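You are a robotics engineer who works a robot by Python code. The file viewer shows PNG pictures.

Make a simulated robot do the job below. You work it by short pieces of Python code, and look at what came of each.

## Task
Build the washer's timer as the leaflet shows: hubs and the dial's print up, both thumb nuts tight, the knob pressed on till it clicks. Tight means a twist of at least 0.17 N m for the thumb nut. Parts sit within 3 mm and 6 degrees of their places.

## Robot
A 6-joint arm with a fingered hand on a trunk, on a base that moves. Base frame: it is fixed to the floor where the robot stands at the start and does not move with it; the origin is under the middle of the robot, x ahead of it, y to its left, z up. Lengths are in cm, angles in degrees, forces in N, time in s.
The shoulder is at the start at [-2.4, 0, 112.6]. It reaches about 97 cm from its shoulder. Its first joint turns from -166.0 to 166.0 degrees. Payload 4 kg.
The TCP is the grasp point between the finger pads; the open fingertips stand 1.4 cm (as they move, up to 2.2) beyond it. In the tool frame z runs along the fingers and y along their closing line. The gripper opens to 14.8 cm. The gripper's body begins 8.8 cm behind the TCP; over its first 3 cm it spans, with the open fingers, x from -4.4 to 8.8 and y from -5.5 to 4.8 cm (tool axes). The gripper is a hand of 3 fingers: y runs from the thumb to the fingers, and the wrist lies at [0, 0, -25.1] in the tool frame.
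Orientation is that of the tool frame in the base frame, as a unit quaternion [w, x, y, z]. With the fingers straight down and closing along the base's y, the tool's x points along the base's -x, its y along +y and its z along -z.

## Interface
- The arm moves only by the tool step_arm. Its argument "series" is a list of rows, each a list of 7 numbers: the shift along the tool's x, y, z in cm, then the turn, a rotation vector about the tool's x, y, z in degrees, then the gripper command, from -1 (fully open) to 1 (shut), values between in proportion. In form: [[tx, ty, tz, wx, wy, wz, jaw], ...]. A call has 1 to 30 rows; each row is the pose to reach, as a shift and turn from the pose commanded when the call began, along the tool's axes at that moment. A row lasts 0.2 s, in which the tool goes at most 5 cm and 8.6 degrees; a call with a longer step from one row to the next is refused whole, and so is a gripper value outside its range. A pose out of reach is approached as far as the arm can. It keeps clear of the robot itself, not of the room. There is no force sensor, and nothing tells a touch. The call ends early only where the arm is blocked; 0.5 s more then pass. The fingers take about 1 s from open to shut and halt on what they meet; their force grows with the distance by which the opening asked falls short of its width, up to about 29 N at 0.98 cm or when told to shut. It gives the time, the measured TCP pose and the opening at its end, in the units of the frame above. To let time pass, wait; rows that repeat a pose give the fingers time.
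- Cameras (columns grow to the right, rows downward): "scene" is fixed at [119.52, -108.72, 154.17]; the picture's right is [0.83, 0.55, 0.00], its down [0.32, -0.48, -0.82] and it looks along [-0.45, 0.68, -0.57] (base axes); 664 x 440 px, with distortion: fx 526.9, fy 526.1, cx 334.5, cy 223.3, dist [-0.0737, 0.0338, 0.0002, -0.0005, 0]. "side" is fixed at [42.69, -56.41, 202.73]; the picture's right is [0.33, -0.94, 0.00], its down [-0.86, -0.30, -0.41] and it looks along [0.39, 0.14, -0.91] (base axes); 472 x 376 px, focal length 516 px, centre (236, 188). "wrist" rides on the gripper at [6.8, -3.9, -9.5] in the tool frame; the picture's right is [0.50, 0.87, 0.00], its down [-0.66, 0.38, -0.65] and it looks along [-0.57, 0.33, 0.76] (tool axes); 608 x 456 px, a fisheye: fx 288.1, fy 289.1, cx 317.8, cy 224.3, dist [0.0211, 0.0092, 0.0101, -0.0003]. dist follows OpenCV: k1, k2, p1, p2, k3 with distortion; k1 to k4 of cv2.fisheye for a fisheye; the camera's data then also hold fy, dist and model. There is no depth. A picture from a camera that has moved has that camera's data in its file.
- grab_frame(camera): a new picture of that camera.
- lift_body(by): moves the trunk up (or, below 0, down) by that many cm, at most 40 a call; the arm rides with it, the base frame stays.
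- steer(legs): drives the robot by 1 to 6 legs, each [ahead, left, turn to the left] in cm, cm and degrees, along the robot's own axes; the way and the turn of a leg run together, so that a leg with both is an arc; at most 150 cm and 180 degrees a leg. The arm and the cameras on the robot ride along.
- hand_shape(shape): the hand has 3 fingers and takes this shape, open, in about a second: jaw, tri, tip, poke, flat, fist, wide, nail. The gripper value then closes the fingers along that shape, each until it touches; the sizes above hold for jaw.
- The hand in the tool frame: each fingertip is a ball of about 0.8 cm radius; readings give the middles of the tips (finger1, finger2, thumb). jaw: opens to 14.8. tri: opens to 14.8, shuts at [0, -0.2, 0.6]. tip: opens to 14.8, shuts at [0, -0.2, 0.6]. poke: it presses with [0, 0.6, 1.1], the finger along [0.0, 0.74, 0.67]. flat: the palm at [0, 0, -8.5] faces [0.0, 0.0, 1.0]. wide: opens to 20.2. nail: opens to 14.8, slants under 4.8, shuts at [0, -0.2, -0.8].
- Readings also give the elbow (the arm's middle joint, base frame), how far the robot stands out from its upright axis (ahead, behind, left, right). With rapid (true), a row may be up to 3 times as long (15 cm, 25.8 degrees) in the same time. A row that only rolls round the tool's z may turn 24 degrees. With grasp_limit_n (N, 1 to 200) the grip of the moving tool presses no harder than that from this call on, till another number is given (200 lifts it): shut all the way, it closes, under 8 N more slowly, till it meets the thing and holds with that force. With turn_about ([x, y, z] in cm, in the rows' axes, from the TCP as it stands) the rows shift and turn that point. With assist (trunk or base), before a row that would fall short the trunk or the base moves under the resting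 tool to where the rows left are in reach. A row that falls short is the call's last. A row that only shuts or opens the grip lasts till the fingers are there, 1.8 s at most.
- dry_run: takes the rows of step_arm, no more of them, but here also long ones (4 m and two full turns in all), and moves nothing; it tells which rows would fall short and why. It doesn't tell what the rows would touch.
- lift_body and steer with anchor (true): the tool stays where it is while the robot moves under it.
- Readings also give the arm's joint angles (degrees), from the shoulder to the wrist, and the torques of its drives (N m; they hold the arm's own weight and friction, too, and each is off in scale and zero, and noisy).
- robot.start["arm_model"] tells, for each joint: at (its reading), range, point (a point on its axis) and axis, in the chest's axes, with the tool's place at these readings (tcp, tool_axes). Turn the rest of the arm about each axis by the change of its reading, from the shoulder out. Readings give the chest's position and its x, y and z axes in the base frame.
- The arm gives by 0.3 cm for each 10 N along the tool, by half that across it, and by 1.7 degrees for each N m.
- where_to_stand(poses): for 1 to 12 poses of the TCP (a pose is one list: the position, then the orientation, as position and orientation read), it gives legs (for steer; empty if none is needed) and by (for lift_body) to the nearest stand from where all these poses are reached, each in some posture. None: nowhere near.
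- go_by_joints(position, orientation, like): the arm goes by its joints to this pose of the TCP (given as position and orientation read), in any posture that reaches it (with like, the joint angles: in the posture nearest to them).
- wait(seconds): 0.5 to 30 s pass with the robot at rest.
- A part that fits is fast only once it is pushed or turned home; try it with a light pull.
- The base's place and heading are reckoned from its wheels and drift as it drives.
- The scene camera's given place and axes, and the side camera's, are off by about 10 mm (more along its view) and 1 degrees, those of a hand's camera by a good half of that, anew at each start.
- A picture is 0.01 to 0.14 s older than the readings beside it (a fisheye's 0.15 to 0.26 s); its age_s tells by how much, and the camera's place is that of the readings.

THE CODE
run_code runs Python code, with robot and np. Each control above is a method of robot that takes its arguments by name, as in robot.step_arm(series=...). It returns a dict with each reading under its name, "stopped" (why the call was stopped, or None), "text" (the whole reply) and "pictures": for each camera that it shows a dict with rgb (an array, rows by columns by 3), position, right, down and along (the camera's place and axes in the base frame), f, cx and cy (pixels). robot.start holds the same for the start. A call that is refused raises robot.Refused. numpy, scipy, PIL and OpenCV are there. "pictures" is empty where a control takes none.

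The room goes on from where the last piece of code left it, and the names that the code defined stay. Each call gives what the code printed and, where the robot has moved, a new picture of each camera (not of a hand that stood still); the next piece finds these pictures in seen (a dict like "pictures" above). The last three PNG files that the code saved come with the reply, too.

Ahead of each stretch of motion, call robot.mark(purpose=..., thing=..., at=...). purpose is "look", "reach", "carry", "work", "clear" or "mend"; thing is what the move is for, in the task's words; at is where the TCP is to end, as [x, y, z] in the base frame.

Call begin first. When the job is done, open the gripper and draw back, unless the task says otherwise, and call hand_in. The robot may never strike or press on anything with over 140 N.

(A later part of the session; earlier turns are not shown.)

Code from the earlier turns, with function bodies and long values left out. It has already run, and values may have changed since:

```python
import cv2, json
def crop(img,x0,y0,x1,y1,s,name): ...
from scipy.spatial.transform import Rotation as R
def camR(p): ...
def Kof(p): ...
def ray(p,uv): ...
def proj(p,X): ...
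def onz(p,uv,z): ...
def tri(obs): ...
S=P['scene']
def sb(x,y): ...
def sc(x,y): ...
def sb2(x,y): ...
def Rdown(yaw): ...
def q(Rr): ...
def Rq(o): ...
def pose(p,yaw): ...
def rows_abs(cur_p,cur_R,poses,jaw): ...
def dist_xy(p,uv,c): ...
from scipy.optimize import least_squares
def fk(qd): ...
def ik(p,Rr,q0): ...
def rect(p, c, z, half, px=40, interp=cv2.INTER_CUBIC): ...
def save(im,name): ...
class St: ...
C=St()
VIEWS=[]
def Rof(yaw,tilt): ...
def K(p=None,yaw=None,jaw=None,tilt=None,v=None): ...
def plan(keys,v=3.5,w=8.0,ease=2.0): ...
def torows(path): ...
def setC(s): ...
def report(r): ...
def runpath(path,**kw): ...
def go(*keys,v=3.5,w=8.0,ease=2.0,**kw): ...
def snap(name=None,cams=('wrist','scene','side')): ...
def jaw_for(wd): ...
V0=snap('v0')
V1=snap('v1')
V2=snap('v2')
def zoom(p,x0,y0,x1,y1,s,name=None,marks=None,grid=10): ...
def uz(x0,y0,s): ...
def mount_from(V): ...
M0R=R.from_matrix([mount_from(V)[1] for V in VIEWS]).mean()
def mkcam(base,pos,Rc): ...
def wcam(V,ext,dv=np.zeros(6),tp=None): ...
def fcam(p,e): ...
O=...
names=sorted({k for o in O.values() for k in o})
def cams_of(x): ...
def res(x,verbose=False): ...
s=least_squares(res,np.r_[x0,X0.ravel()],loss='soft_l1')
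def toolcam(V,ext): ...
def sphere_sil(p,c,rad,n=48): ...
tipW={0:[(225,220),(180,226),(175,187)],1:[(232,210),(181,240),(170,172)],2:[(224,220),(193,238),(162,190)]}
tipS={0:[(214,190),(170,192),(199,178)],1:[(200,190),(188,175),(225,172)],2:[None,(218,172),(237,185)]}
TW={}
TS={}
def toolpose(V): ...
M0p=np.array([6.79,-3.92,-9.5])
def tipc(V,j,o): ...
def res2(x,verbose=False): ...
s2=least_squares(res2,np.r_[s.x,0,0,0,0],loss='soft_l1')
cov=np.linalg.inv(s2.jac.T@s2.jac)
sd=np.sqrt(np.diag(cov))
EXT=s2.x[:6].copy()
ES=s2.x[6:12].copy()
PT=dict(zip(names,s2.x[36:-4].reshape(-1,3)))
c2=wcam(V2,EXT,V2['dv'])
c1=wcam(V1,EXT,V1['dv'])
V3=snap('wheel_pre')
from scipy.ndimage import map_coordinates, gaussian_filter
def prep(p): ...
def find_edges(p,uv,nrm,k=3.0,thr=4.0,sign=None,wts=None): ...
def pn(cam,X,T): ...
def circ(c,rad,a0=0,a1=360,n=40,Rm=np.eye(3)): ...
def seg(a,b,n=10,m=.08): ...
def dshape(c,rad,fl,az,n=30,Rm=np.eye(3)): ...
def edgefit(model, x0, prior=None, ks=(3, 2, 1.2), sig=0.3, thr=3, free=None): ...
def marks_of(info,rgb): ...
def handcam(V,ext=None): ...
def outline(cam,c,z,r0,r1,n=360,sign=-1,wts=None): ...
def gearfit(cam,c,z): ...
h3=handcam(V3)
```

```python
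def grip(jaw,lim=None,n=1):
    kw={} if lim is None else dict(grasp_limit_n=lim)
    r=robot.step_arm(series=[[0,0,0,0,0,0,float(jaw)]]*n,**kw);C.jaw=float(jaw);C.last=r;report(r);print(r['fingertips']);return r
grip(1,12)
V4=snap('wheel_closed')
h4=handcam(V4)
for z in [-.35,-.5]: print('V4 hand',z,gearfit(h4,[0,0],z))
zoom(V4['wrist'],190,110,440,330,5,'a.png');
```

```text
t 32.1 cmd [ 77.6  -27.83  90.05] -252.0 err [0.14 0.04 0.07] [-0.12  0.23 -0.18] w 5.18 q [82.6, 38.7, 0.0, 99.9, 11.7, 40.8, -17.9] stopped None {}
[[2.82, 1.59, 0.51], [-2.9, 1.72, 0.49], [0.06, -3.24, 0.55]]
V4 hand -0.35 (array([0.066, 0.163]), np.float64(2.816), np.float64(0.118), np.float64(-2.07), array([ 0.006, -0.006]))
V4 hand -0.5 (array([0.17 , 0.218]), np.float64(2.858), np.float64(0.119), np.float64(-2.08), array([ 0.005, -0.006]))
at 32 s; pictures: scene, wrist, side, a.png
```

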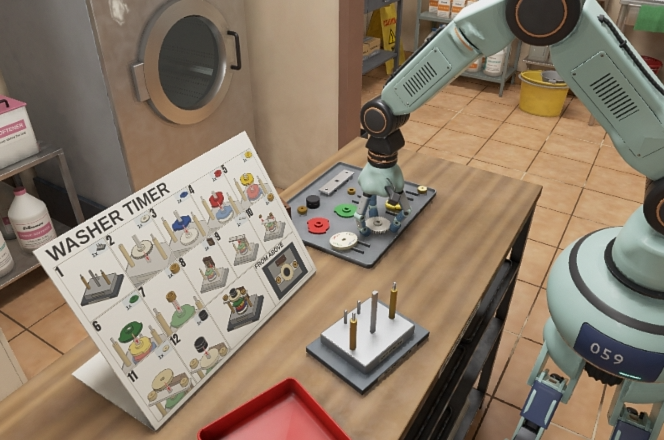

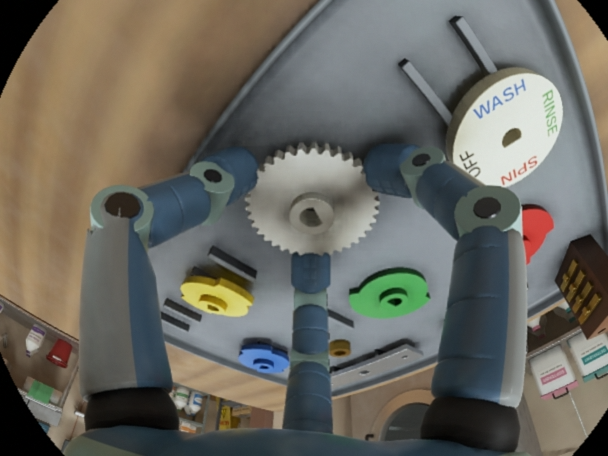

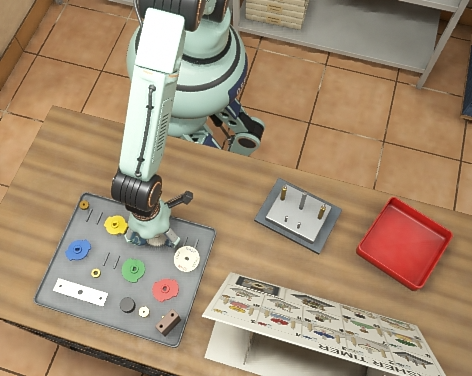

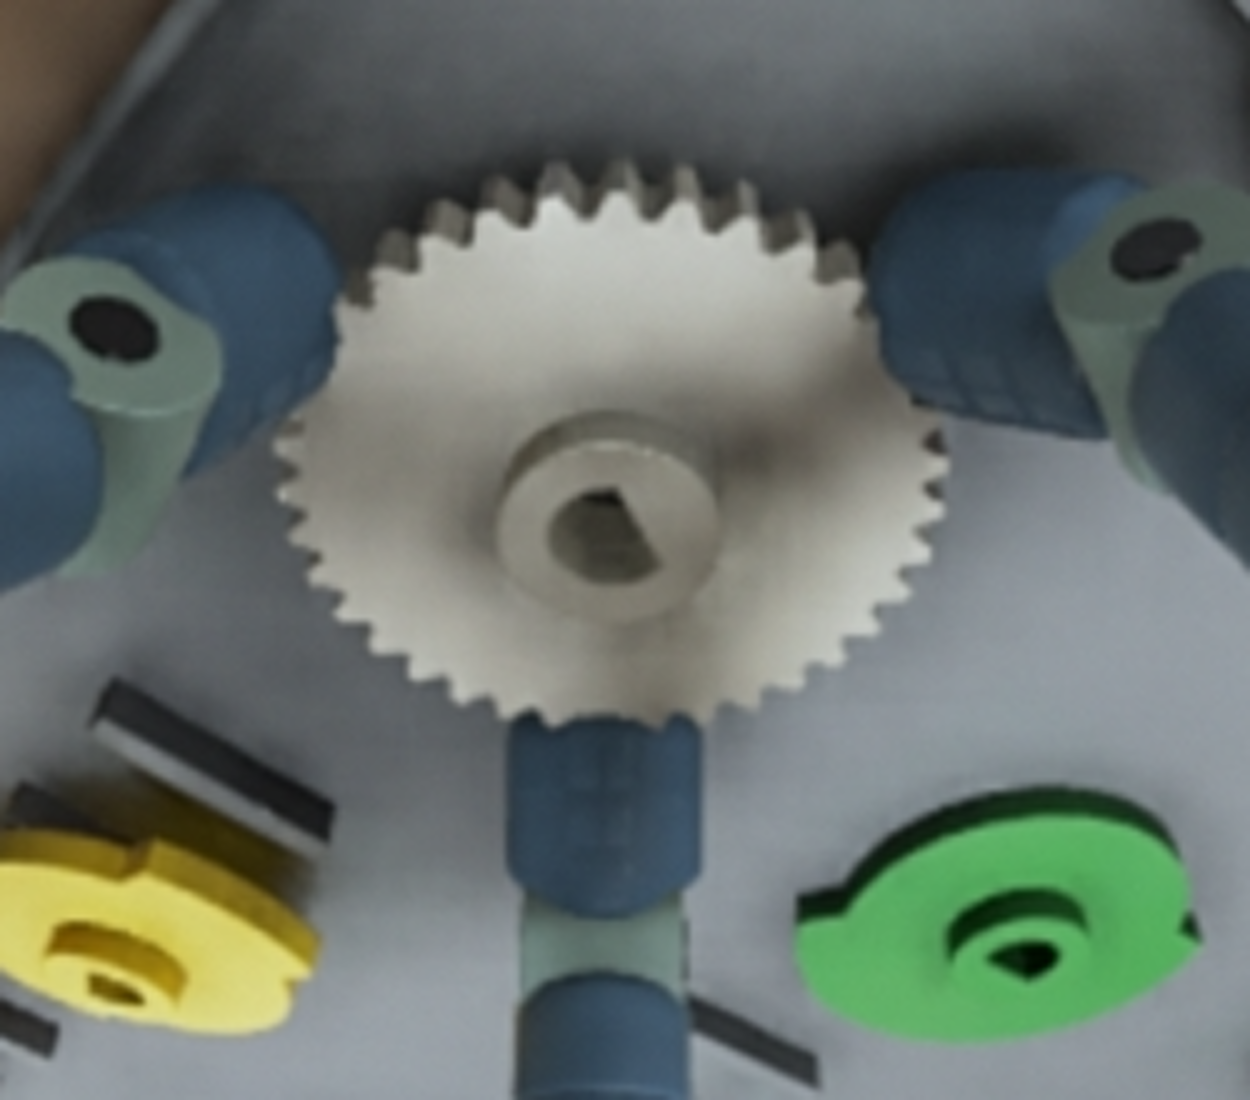

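```python
def simview(V,p,yaw,pts,name=None):
    cam=wcam(V,EXT,tp=(np.array(p,float),Rdown(yaw)));im=V['wrist']['rgb'].copy()
    for k in pts:
        u,v=proj(cam,PT[k]);cv2.circle(im,(int(u),int(v)),3,(255,0,0) if 'shaft' in k else (255,255,0) if k[0]=='p' else (0,255,255),-1)
    return im
bk=['shaft_top','shaft_bot','pL_top','pL_bot','pR_top','pR_bot','pin1','pin2','c1','c2','c3','c4']
ims=[simview(V4,p,y,bk) for p,y in [([87,-45,104],-205),([89,-51,104],-190),([91,-55,104.5],-175),([91.5,-57,104],-165),([94.4,-56.7,108],-157),([94.4,-56.7,102],-157)]]
save(np.vstack([np.hstack(ims[:2]),np.hstack(ims[2:4]),np.hstack(ims[4:])]),'a.png')
```

```text
at 32 s; pictures: a.png
```

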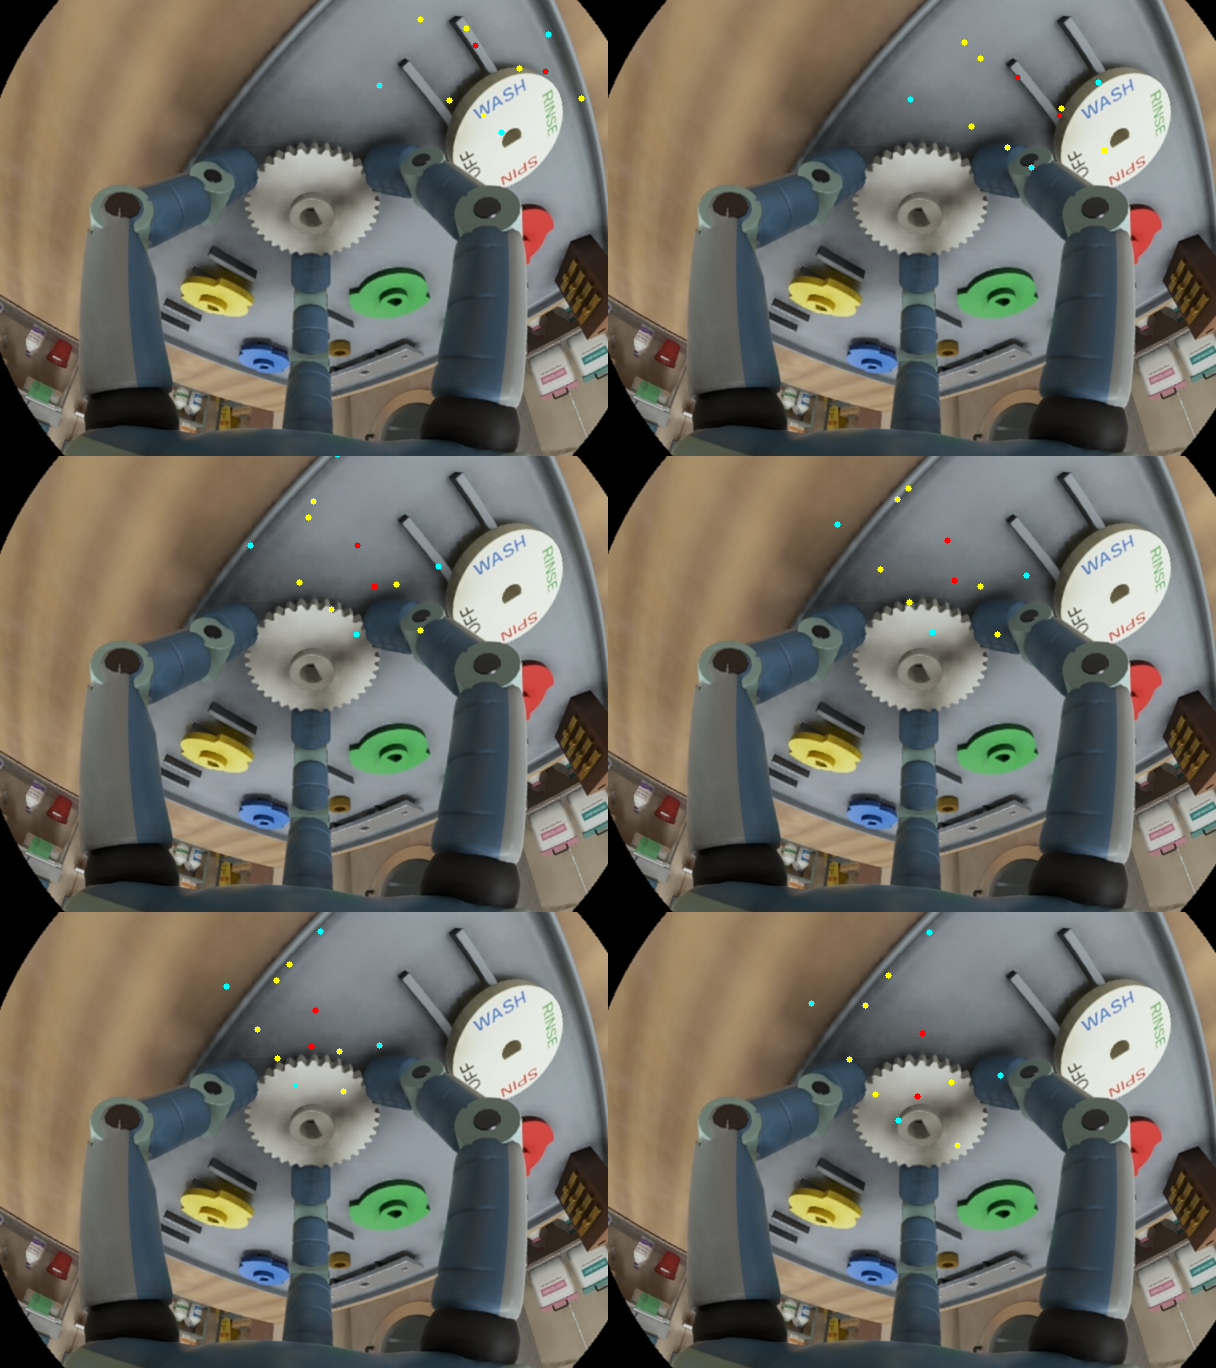

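```python
robot.mark(purpose="carry",thing="white wheel",at=[94.4,-56.7,92.6])
go(K([77.7,-28,94],v=2),K([81,-34,102],-232),K([87,-45,104],-207))
V5=snap('base1')
go(K([91,-54.3,103.3],-180))
V6=snap('base2')
print(C.last['fingertips'])
zoom(V5['wrist'],340,0,608,200,5,'a.png')
zoom(V6['wrist'],220,0,490,270,5,'b.png');
```

```text
t 34.9 cmd [ 87. -45. 104.] -207.0 err [-0.13 -0.23  0.18] [ 0.    0.   -0.18] w 5.18 q [62.5, 20.3, 0.0, 99.7, 8.2, 56.8, -38.2] stopped None {}
t 36.4 cmd [ 91.  -54.3 103.3] -180.0 err [-0.08 -0.02  0.22] [ 0.23 -0.11 -0.34] w 5.18 q [51.1, 22.9, 0.0, 94.9, 6.9, 57.9, -52.7] stopped None {}
[[2.82, 1.59, 0.51], [-2.9, 1.72, 0.49], [0.06, -3.24, 0.55]]
at 36 s; pictures: scene, wrist, side, a.png, b.png
```

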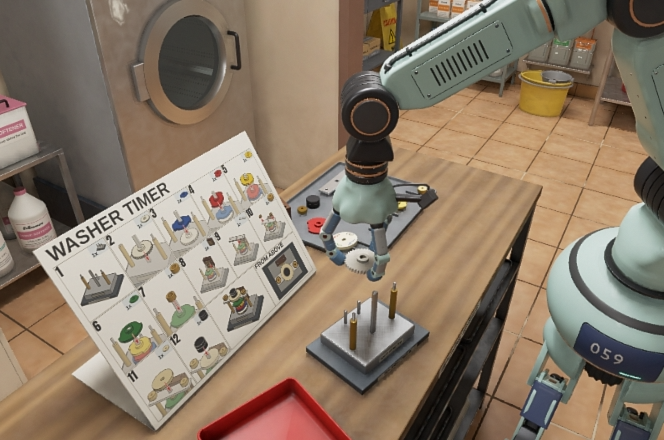

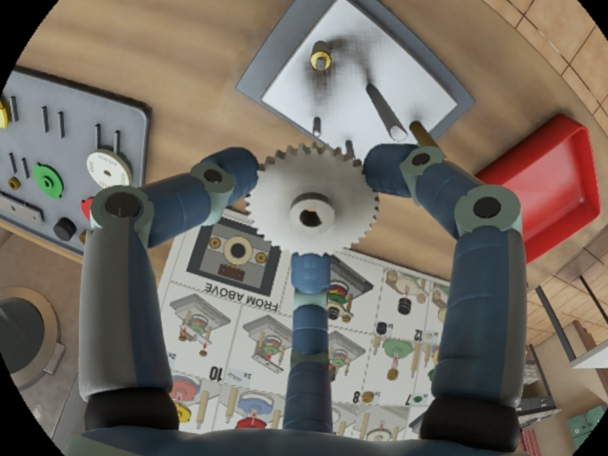

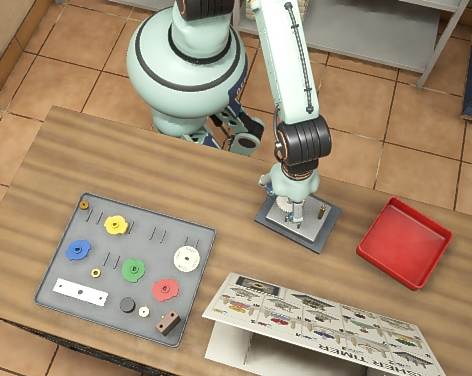

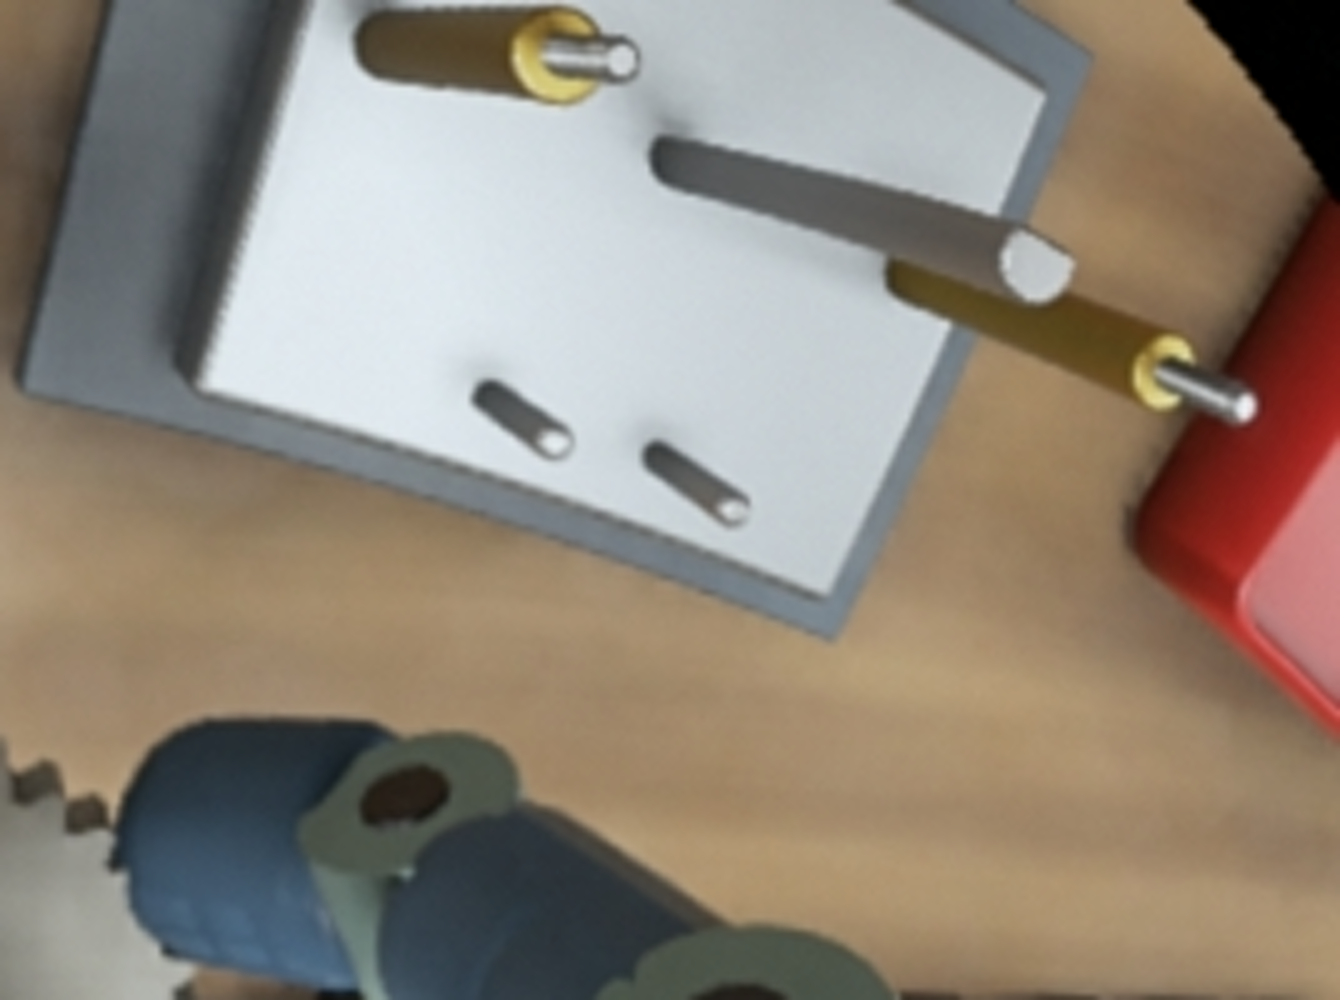

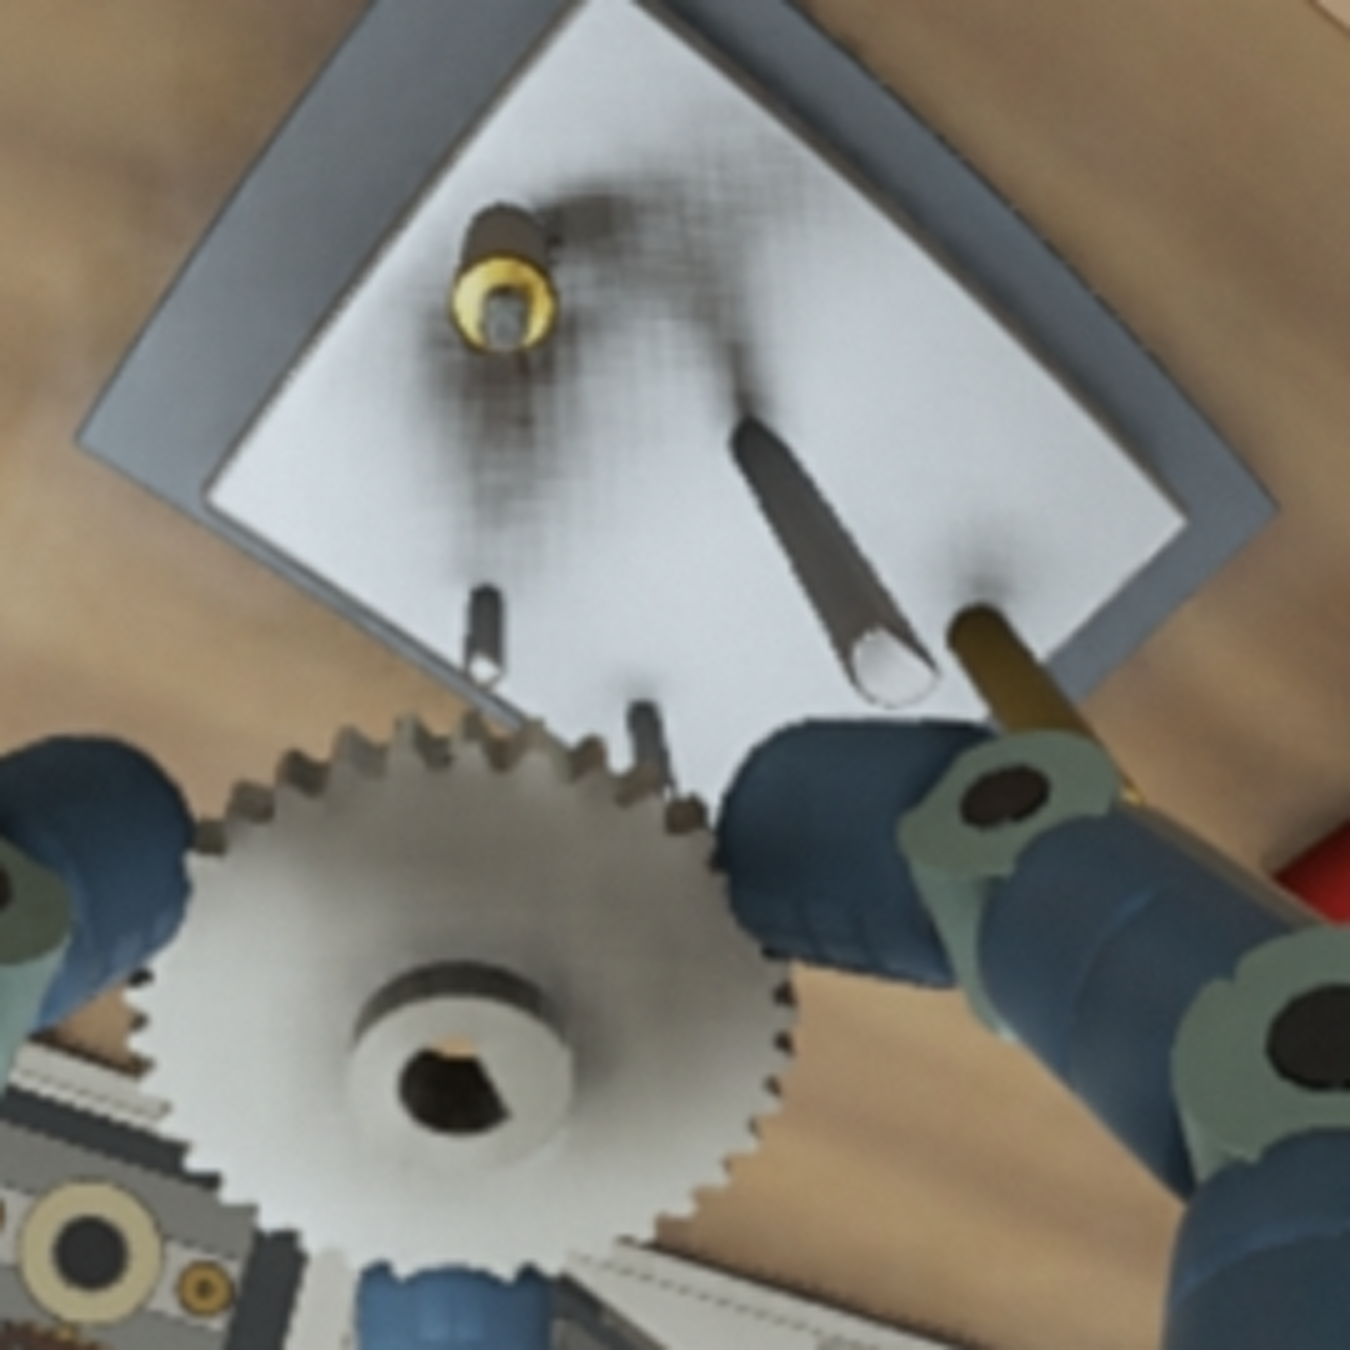

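```python
def handmask(V,held=None):
    tc=toolcam(V,EXT);m=np.zeros((456,608),np.uint8)
    def ball(c,rad):
        cv2.fillConvexPoly(m,np.round(proj(tc,sphere_sil(tc,np.array(c,float),rad,20))).astype(np.int32),1)
    for f in V['r']['fingertips']:
        f=np.array(f);u=np.r_[f[:2]/np.linalg.norm(f[:2]),0];rr=np.linalg.norm(f[:2])
        kn=u*(np.interp(rr,[1,3.3,4.4,8.2],[5.0,6.15,6.6,6.9]))+[0,0,np.interp(rr,[1,3.3,8.2],[-2.6,-3.0,-3.3])];b=u*4.0+[0,0,-8.2]
        for t in np.linspace(0,1,8): ball(f+(kn-f)*t+u*.25,1.2);ball(kn+(b-kn)*t,1.3)
    m[425:]=1
    if held is not None:
        hc=handcam(V)
        for X in held: cv2.fillConvexPoly(m,cv2.convexHull(np.round(proj(hc,X)).astype(np.int32)),1)
    yy,xx=np.mgrid[:456,:608];m[np.hypot(xx-317.8,yy-224.3)>322]=1
    return m
def cylpts(c,rad,z0,z1): return np.vstack([circ([c[0],c[1],z0],rad)[0],circ([c[0],c[1],z1],rad)[0]])
BN=['x','y','z','al','uf','ub','vl','vr','zf','fuf','fub','fvl','fvr','pu','pv','pr','ph','sr','sh','qu','qv','qr','qh','r','fl','az','h']
B0=dict(x=94.42,y=-56.7,z=91.38,al=-8.8,uf=3.8,ub=-5.8,vl=6.05,vr=-6.05,zf=-2.2,fuf=5.4,fub=-6.9,fvl=8.35,fvr=-8.35,pu=0,pv=4.78,pr=.55,ph=5.9,sr=.25,sh=7.5,qu=-4.5,qv=1.6,qr=.25,qh=2.8,r=.45,fl=.25,az=-8.8,h=8.62)
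def bw(B,u,v,z):
    a=np.radians(B['al']);return np.array([B['x']+u*np.cos(a)-v*np.sin(a),B['y']+u*np.sin(a)+v*np.cos(a),B['z']+z])
def posts(B):
    L=[]
    for s_ in (1,-1): L+=[(bw(B,B['pu'],s_*B['pv'],0),B['pr'],B['ph']),(bw(B,B['pu'],s_*B['pv'],B['ph']),B['sr'],B['sh']-B['ph']),(bw(B,B['qu'],s_*B['qv'],0),B['qr'],B['qh'])]
    return L+[(bw(B,0,0,0),B['r'],B['h'])]
def hidden(cam,X,cyls,mg=.15):
    o=cam['position'];t=np.linspace(0,1,120)[1:];h=np.zeros(len(X),bool)
    L=np.minimum(1,14/np.linalg.norm(o-X,axis=1))[:,None,None]
    Q=X[:,None,:]+t[None,:,None]*L*(o-X)[:,None,:]
    for c,rad,hh in cyls: h|=((np.hypot(Q[...,0]-c[0],Q[...,1]-c[1])<rad+mg)&(Q[...,2]>c[2])&(Q[...,2]<c[2]+hh+mg)).any(1)
    return h
def base_curves(cam,B,mask=None,extra=(),skip=()):
    PS=posts(B);out=[]
    def add(XT,own=(),w=1,plate=False):
        def vis(cam,X,uv):
            ok=~hidden(cam,X,[c for i,c in enumerate(PS) if i not in own]+list(extra))
            if mask is not None: ok&=mask[np.clip(uv[:,1].astype(int),0,455),np.clip(uv[:,0].astype(int),0,607)]==0
            if plate:
                o=cam['position'];Q=X+(o-X)*((B['z']-X[:,2])/(o[2]-X[:,2]))[:,None];a=np.radians(B['al']);d=Q[:,:2]-[B['x'],B['y']]
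                u=d@[np.cos(a),np.sin(a)];v=d@[-np.sin(a),np.cos(a)];ok&=~((u<B['uf']+.3)&(u>B['ub']-.3)&(v<B['vl']+.3)&(v>B['vr']-.3))
            return ok
        out.append((cam,XT[0],XT[1],dict(vis=vis,w=w)))
    cs=[bw(B,B['uf'],B['vl'],0),bw(B,B['uf'],B['vr'],0),bw(B,B['ub'],B['vr'],0),bw(B,B['ub'],B['vl'],0)]
    for i in range(4): add(seg(cs[i],cs[(i+1)%4],24,.04))
    cs=[bw(B,B['fuf'],B['fvl'],B['zf']),bw(B,B['fuf'],B['fvr'],B['zf']),bw(B,B['fub'],B['fvr'],B['zf']),bw(B,B['fub'],B['fvl'],B['zf'])]
    for i in range(4): add(seg(cs[i],cs[(i+1)%4],16,.04),plate=True,w=.6)
    for i,(c,rad,hh) in enumerate(PS):
        if i in skip: continue
        d=cam['position'][:2]-c[:2];ca=np.degrees(np.arctan2(d[1],d[0]));hf=np.degrees(np.arccos(min(.99,rad/np.linalg.norm(d))))
        own={0:(0,1),1:(0,1),3:(3,4),4:(3,4)}.get(i,(i,))
        for sg in (1,-1):
            a=ca+sg*hf
            if i==6:
                h=np.degrees(np.arccos(B['fl']/rad));da=(a-B['az']+180)%360-180
                if abs(da)<h: a=B['az']+np.sign(da)*h
            e=rad*np.array([np.cos(np.radians(a)),np.sin(np.radians(a)),0]);add(seg(c+e,c+e+[0,0,hh],14 if hh>4 else 5,.12),own,w=.8)
        if i in (0,3): add(circ(c+[0,0,hh],rad,ca-130,ca+130,16),own);add(circ(c,rad,ca-60,ca+60,5),own,.5)
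        elif i==6:
            for XT in dshape(c+[0,0,hh],rad,B['fl'],B['az'],16): add(XT,own)
        else:
            add(circ(c+[0,0,hh-.03],rad,ca+120,ca+240,4),own,.5)
            if i in (2,5): add(circ(c,rad,ca-60,ca+60,3),own,.5)
    return out
wheel_held=[cylpts([0,0],3.15,-1.1,-.2)]
for V in (V5,V6): V['mask']=handmask(V,wheel_held)
V0['mask']=handmask(V0)
BV=[V0,V5,V6]
SIGV=np.array([.07]*3+[.15,.15,.3])
def model(x):
    B=dict(zip(BN,x));n=len(BN);out=[]
    for i,V in enumerate(BV): out+=base_curves(wcam(V,EXT,x[n+6+6*i:n+12+6*i]),B,V['mask'])
    out+=base_curves(fcam(S,x[n:n+6]),B)
    return out
b0=np.array([B0[k] for k in BN]);bs=np.array([1,1,.2,3]+[.4]*21+[15,.4])
def prior(x):
    n=len(BN);return np.r_[(x[:n]-b0)/bs,(x[n:n+6]-ES)/.5,(x[n+6:].reshape(-1,6)/SIGV).ravel()]
x=np.r_[b0,ES,np.zeros(18)]
import time;t0=time.time()
for p_ in [S]+[V['wrist'] for V in BV]: prep(p_)
x,info=edgefit(model,x,prior,ks=(6,4),free=[0,1,3]+list(range(len(BN),len(x))));print(time.time()-t0)
x,info=edgefit(model,x,prior,ks=(3,2,1.2));print(time.time()-t0,info['rms'],info['n'])
B=dict(zip(BN,x));print({k:(round(float(B[k]),3),round(float(s_),3)) for k,s_ in zip(BN,info['sd'])});print(x[len(BN):].reshape(-1,6).round(2))
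zoom(V5['wrist'],340,0,608,150,5,'a.png',marks_of(info,V5['wrist']['rgb']))
zoom(V6['wrist'],220,0,490,170,5,'b.png',marks_of(info,V6['wrist']['rgb']))
zoom(S,300,275,435,400,8,'c.png',marks_of(info,S['rgb']));
```

```text
16.930495023727417
120.8762559890747 0.13881649168883847 1046
{'x': (94.425, 0.077), 'y': (-56.606, 0.089), 'z': (91.14, 0.121), 'al': (-8.106, 0.263), 'uf': (3.76, 0.023), 'ub': (-5.728, 0.027), 'vl': (6.121, 0.026), 'vr': (-6.008, 0.029), 'zf': (-2.082, 0.022), 'fuf': (5.414, 0.032), 'fub': (-6.902, 0.037), 'fvl': (8.496, 0.036), 'fvr': (-8.335, 0.042), 'pu': (0.058, 0.012), 'pv': (4.789, 0.022), 'pr': (0.502, 0.005), 'ph': (6.078, 0.038), 'sr': (0.183, 0.009), 'sh': (7.446, 0.053), 'qu': (-4.487, 0.023), 'qv': (1.591, 0.015), 'qr': (0.268, 0.008), 'qh': (2.434, 0.043), 'r': (0.438, 0.008), 'fl': (0.225, 0.02), 'az': (-28.175, 1.906), 'h': (8.538, 0.045)}
[[ 4.8  -0.08 -1.22  0.71 -0.09  2.47]
 [-0.26 -0.01 -0.38  0.02 -0.07 -0.04]
 [ 0.37  0.2   0.01  0.66  3.23 -0.28]
 [ 0.01 -0.02  0.32  1.24 -0.52  3.17]]
at 36 s; pictures: a.png, b.png, c.png
```

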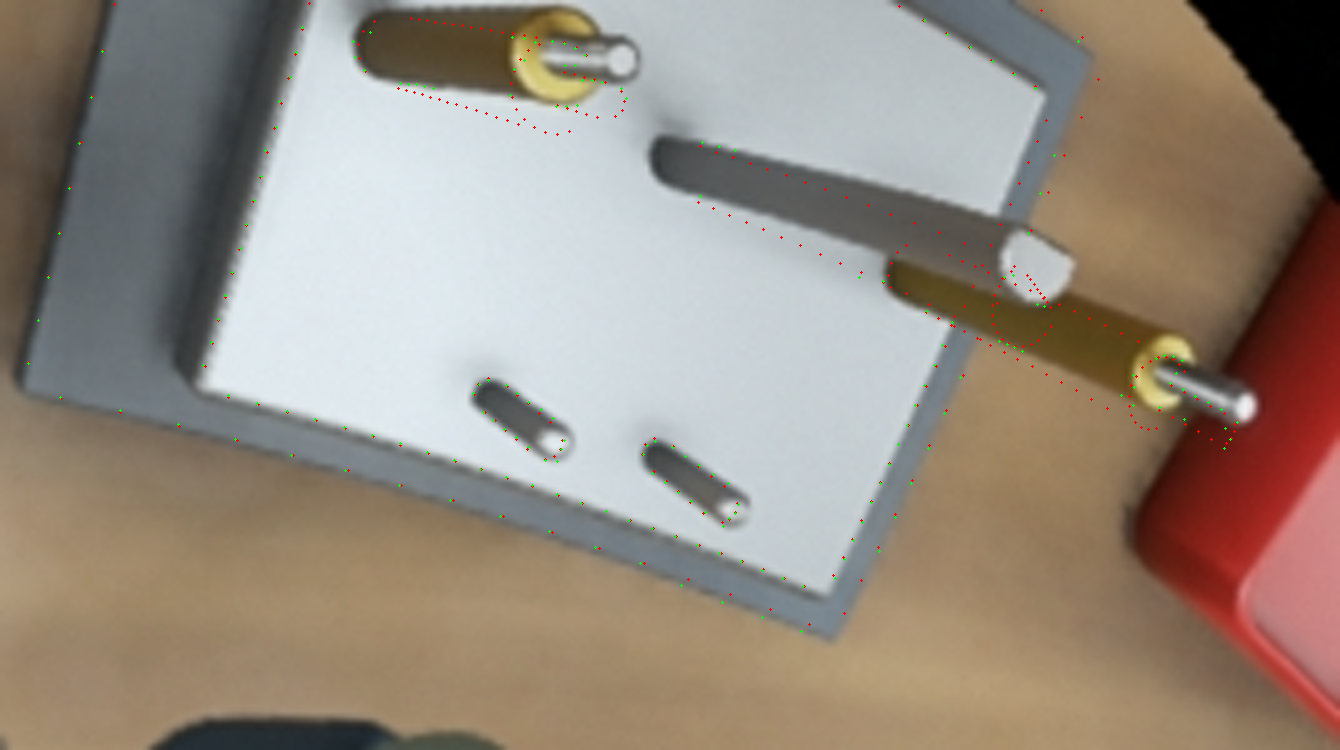

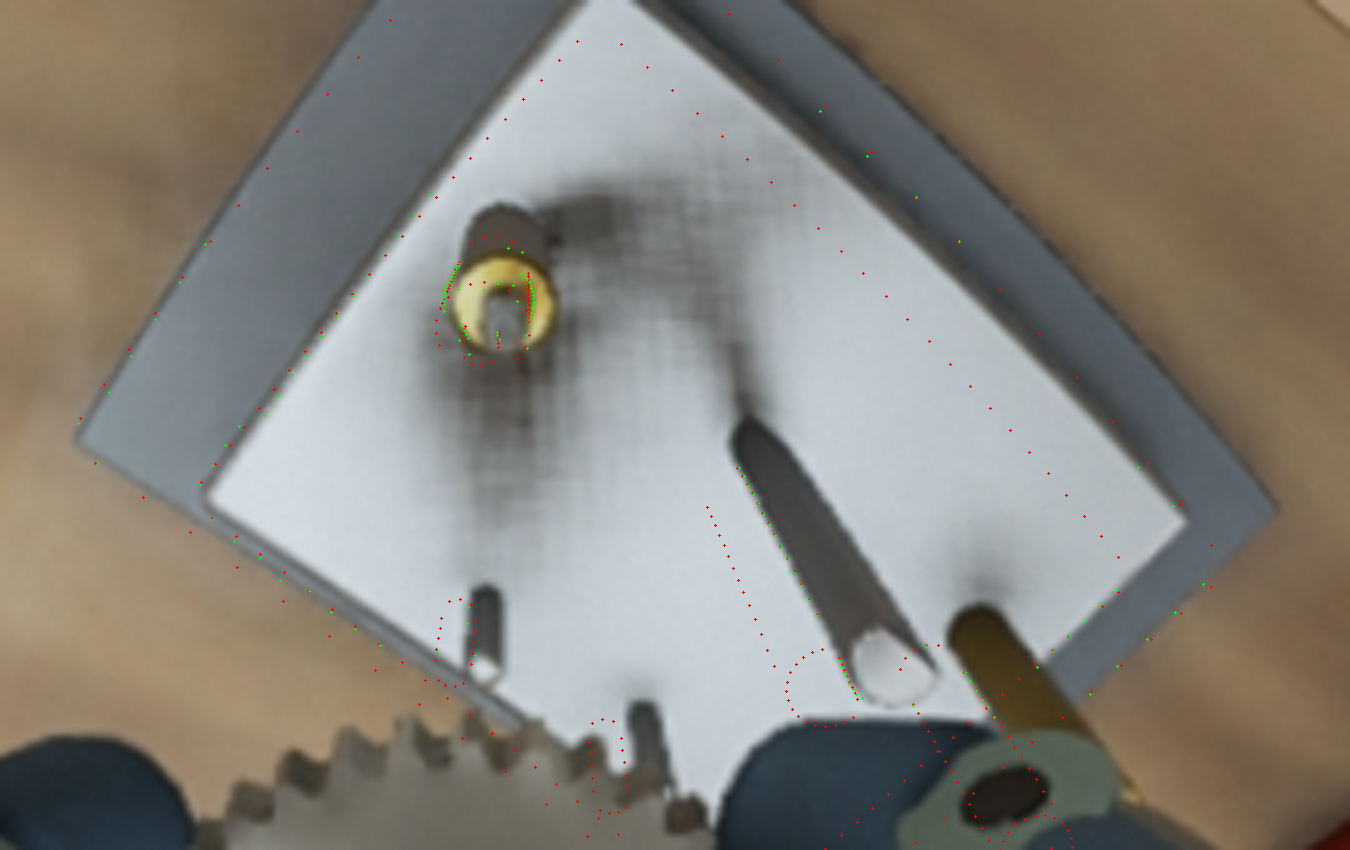

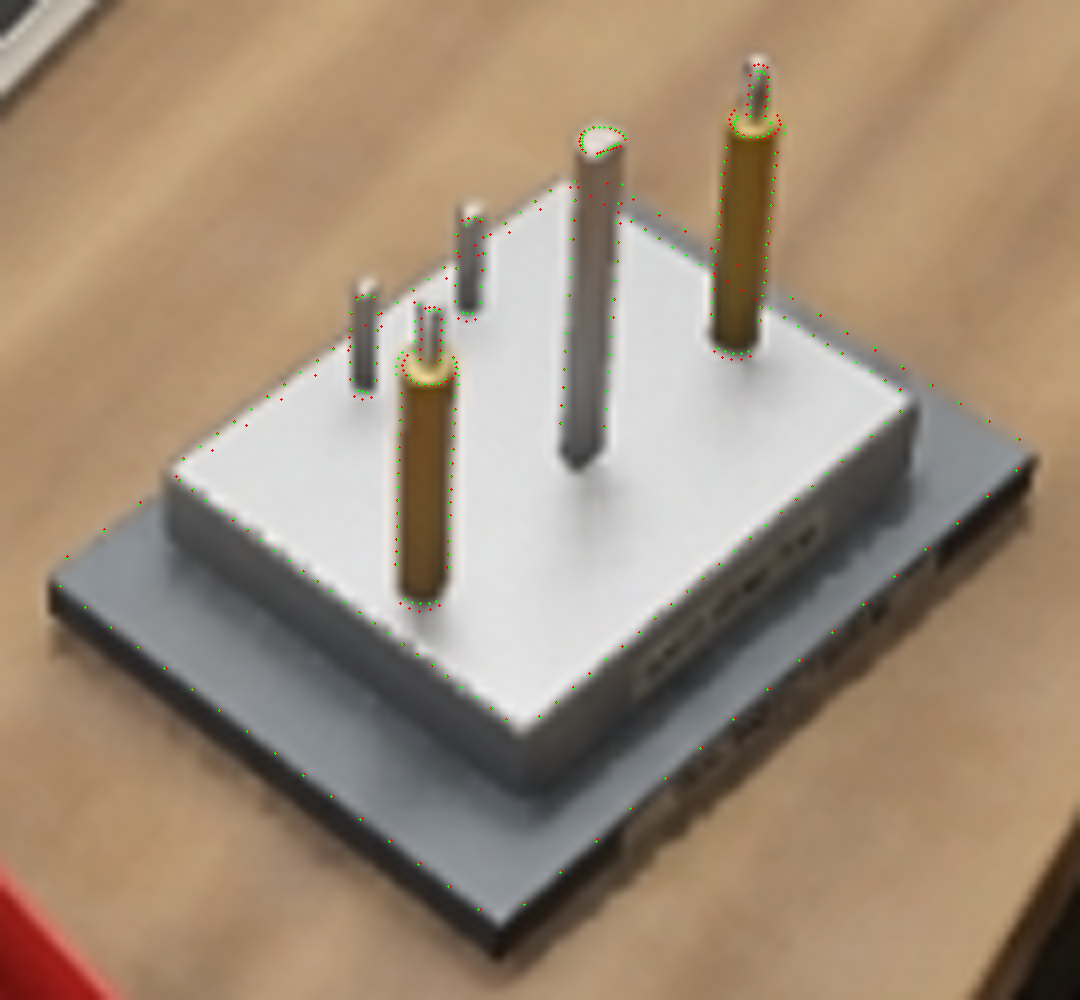

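```python
u5=uz(340,0,5);u6=uz(220,0,5);u3=uz(190,110,5)
O[5]={k:u5(*v) for k,v in dict(pL_top=(620,59),pL_sh=(558,55),shaft_top=(1034,263),pR_top=(1243,406),pR_sh=(1164,372),pin1=(555,441),pin2=(733,510),c4=(199,385),c1=(828,594),c2=(1046,94),f4=(22,385),f1=(833,640),f2=(1094,55)).items()}
O[6]={k:u6(*v) for k,v in dict(pL_top=(507,326),pL_sh=(504,304),shaft_top=(893,664),pin1=(484,671),c4=(208,496),c2=(1186,522),f4=(76,440),f2=(1281,508)).items()}
O[3]={k:u3(*v) for k,v in dict(white=(589,506),green=(1021,948),yellow=(116,980)).items()}
zoom(V5['wrist'],0,0,340,330,4,'a.png');zoom(V6['wrist'],0,50,220,300,5,'b.png');zoom(V3['wrist'],320,0,608,400,3.5,'c.png');
```

```text
at 36 s; pictures: a.png, b.png, c.png
```

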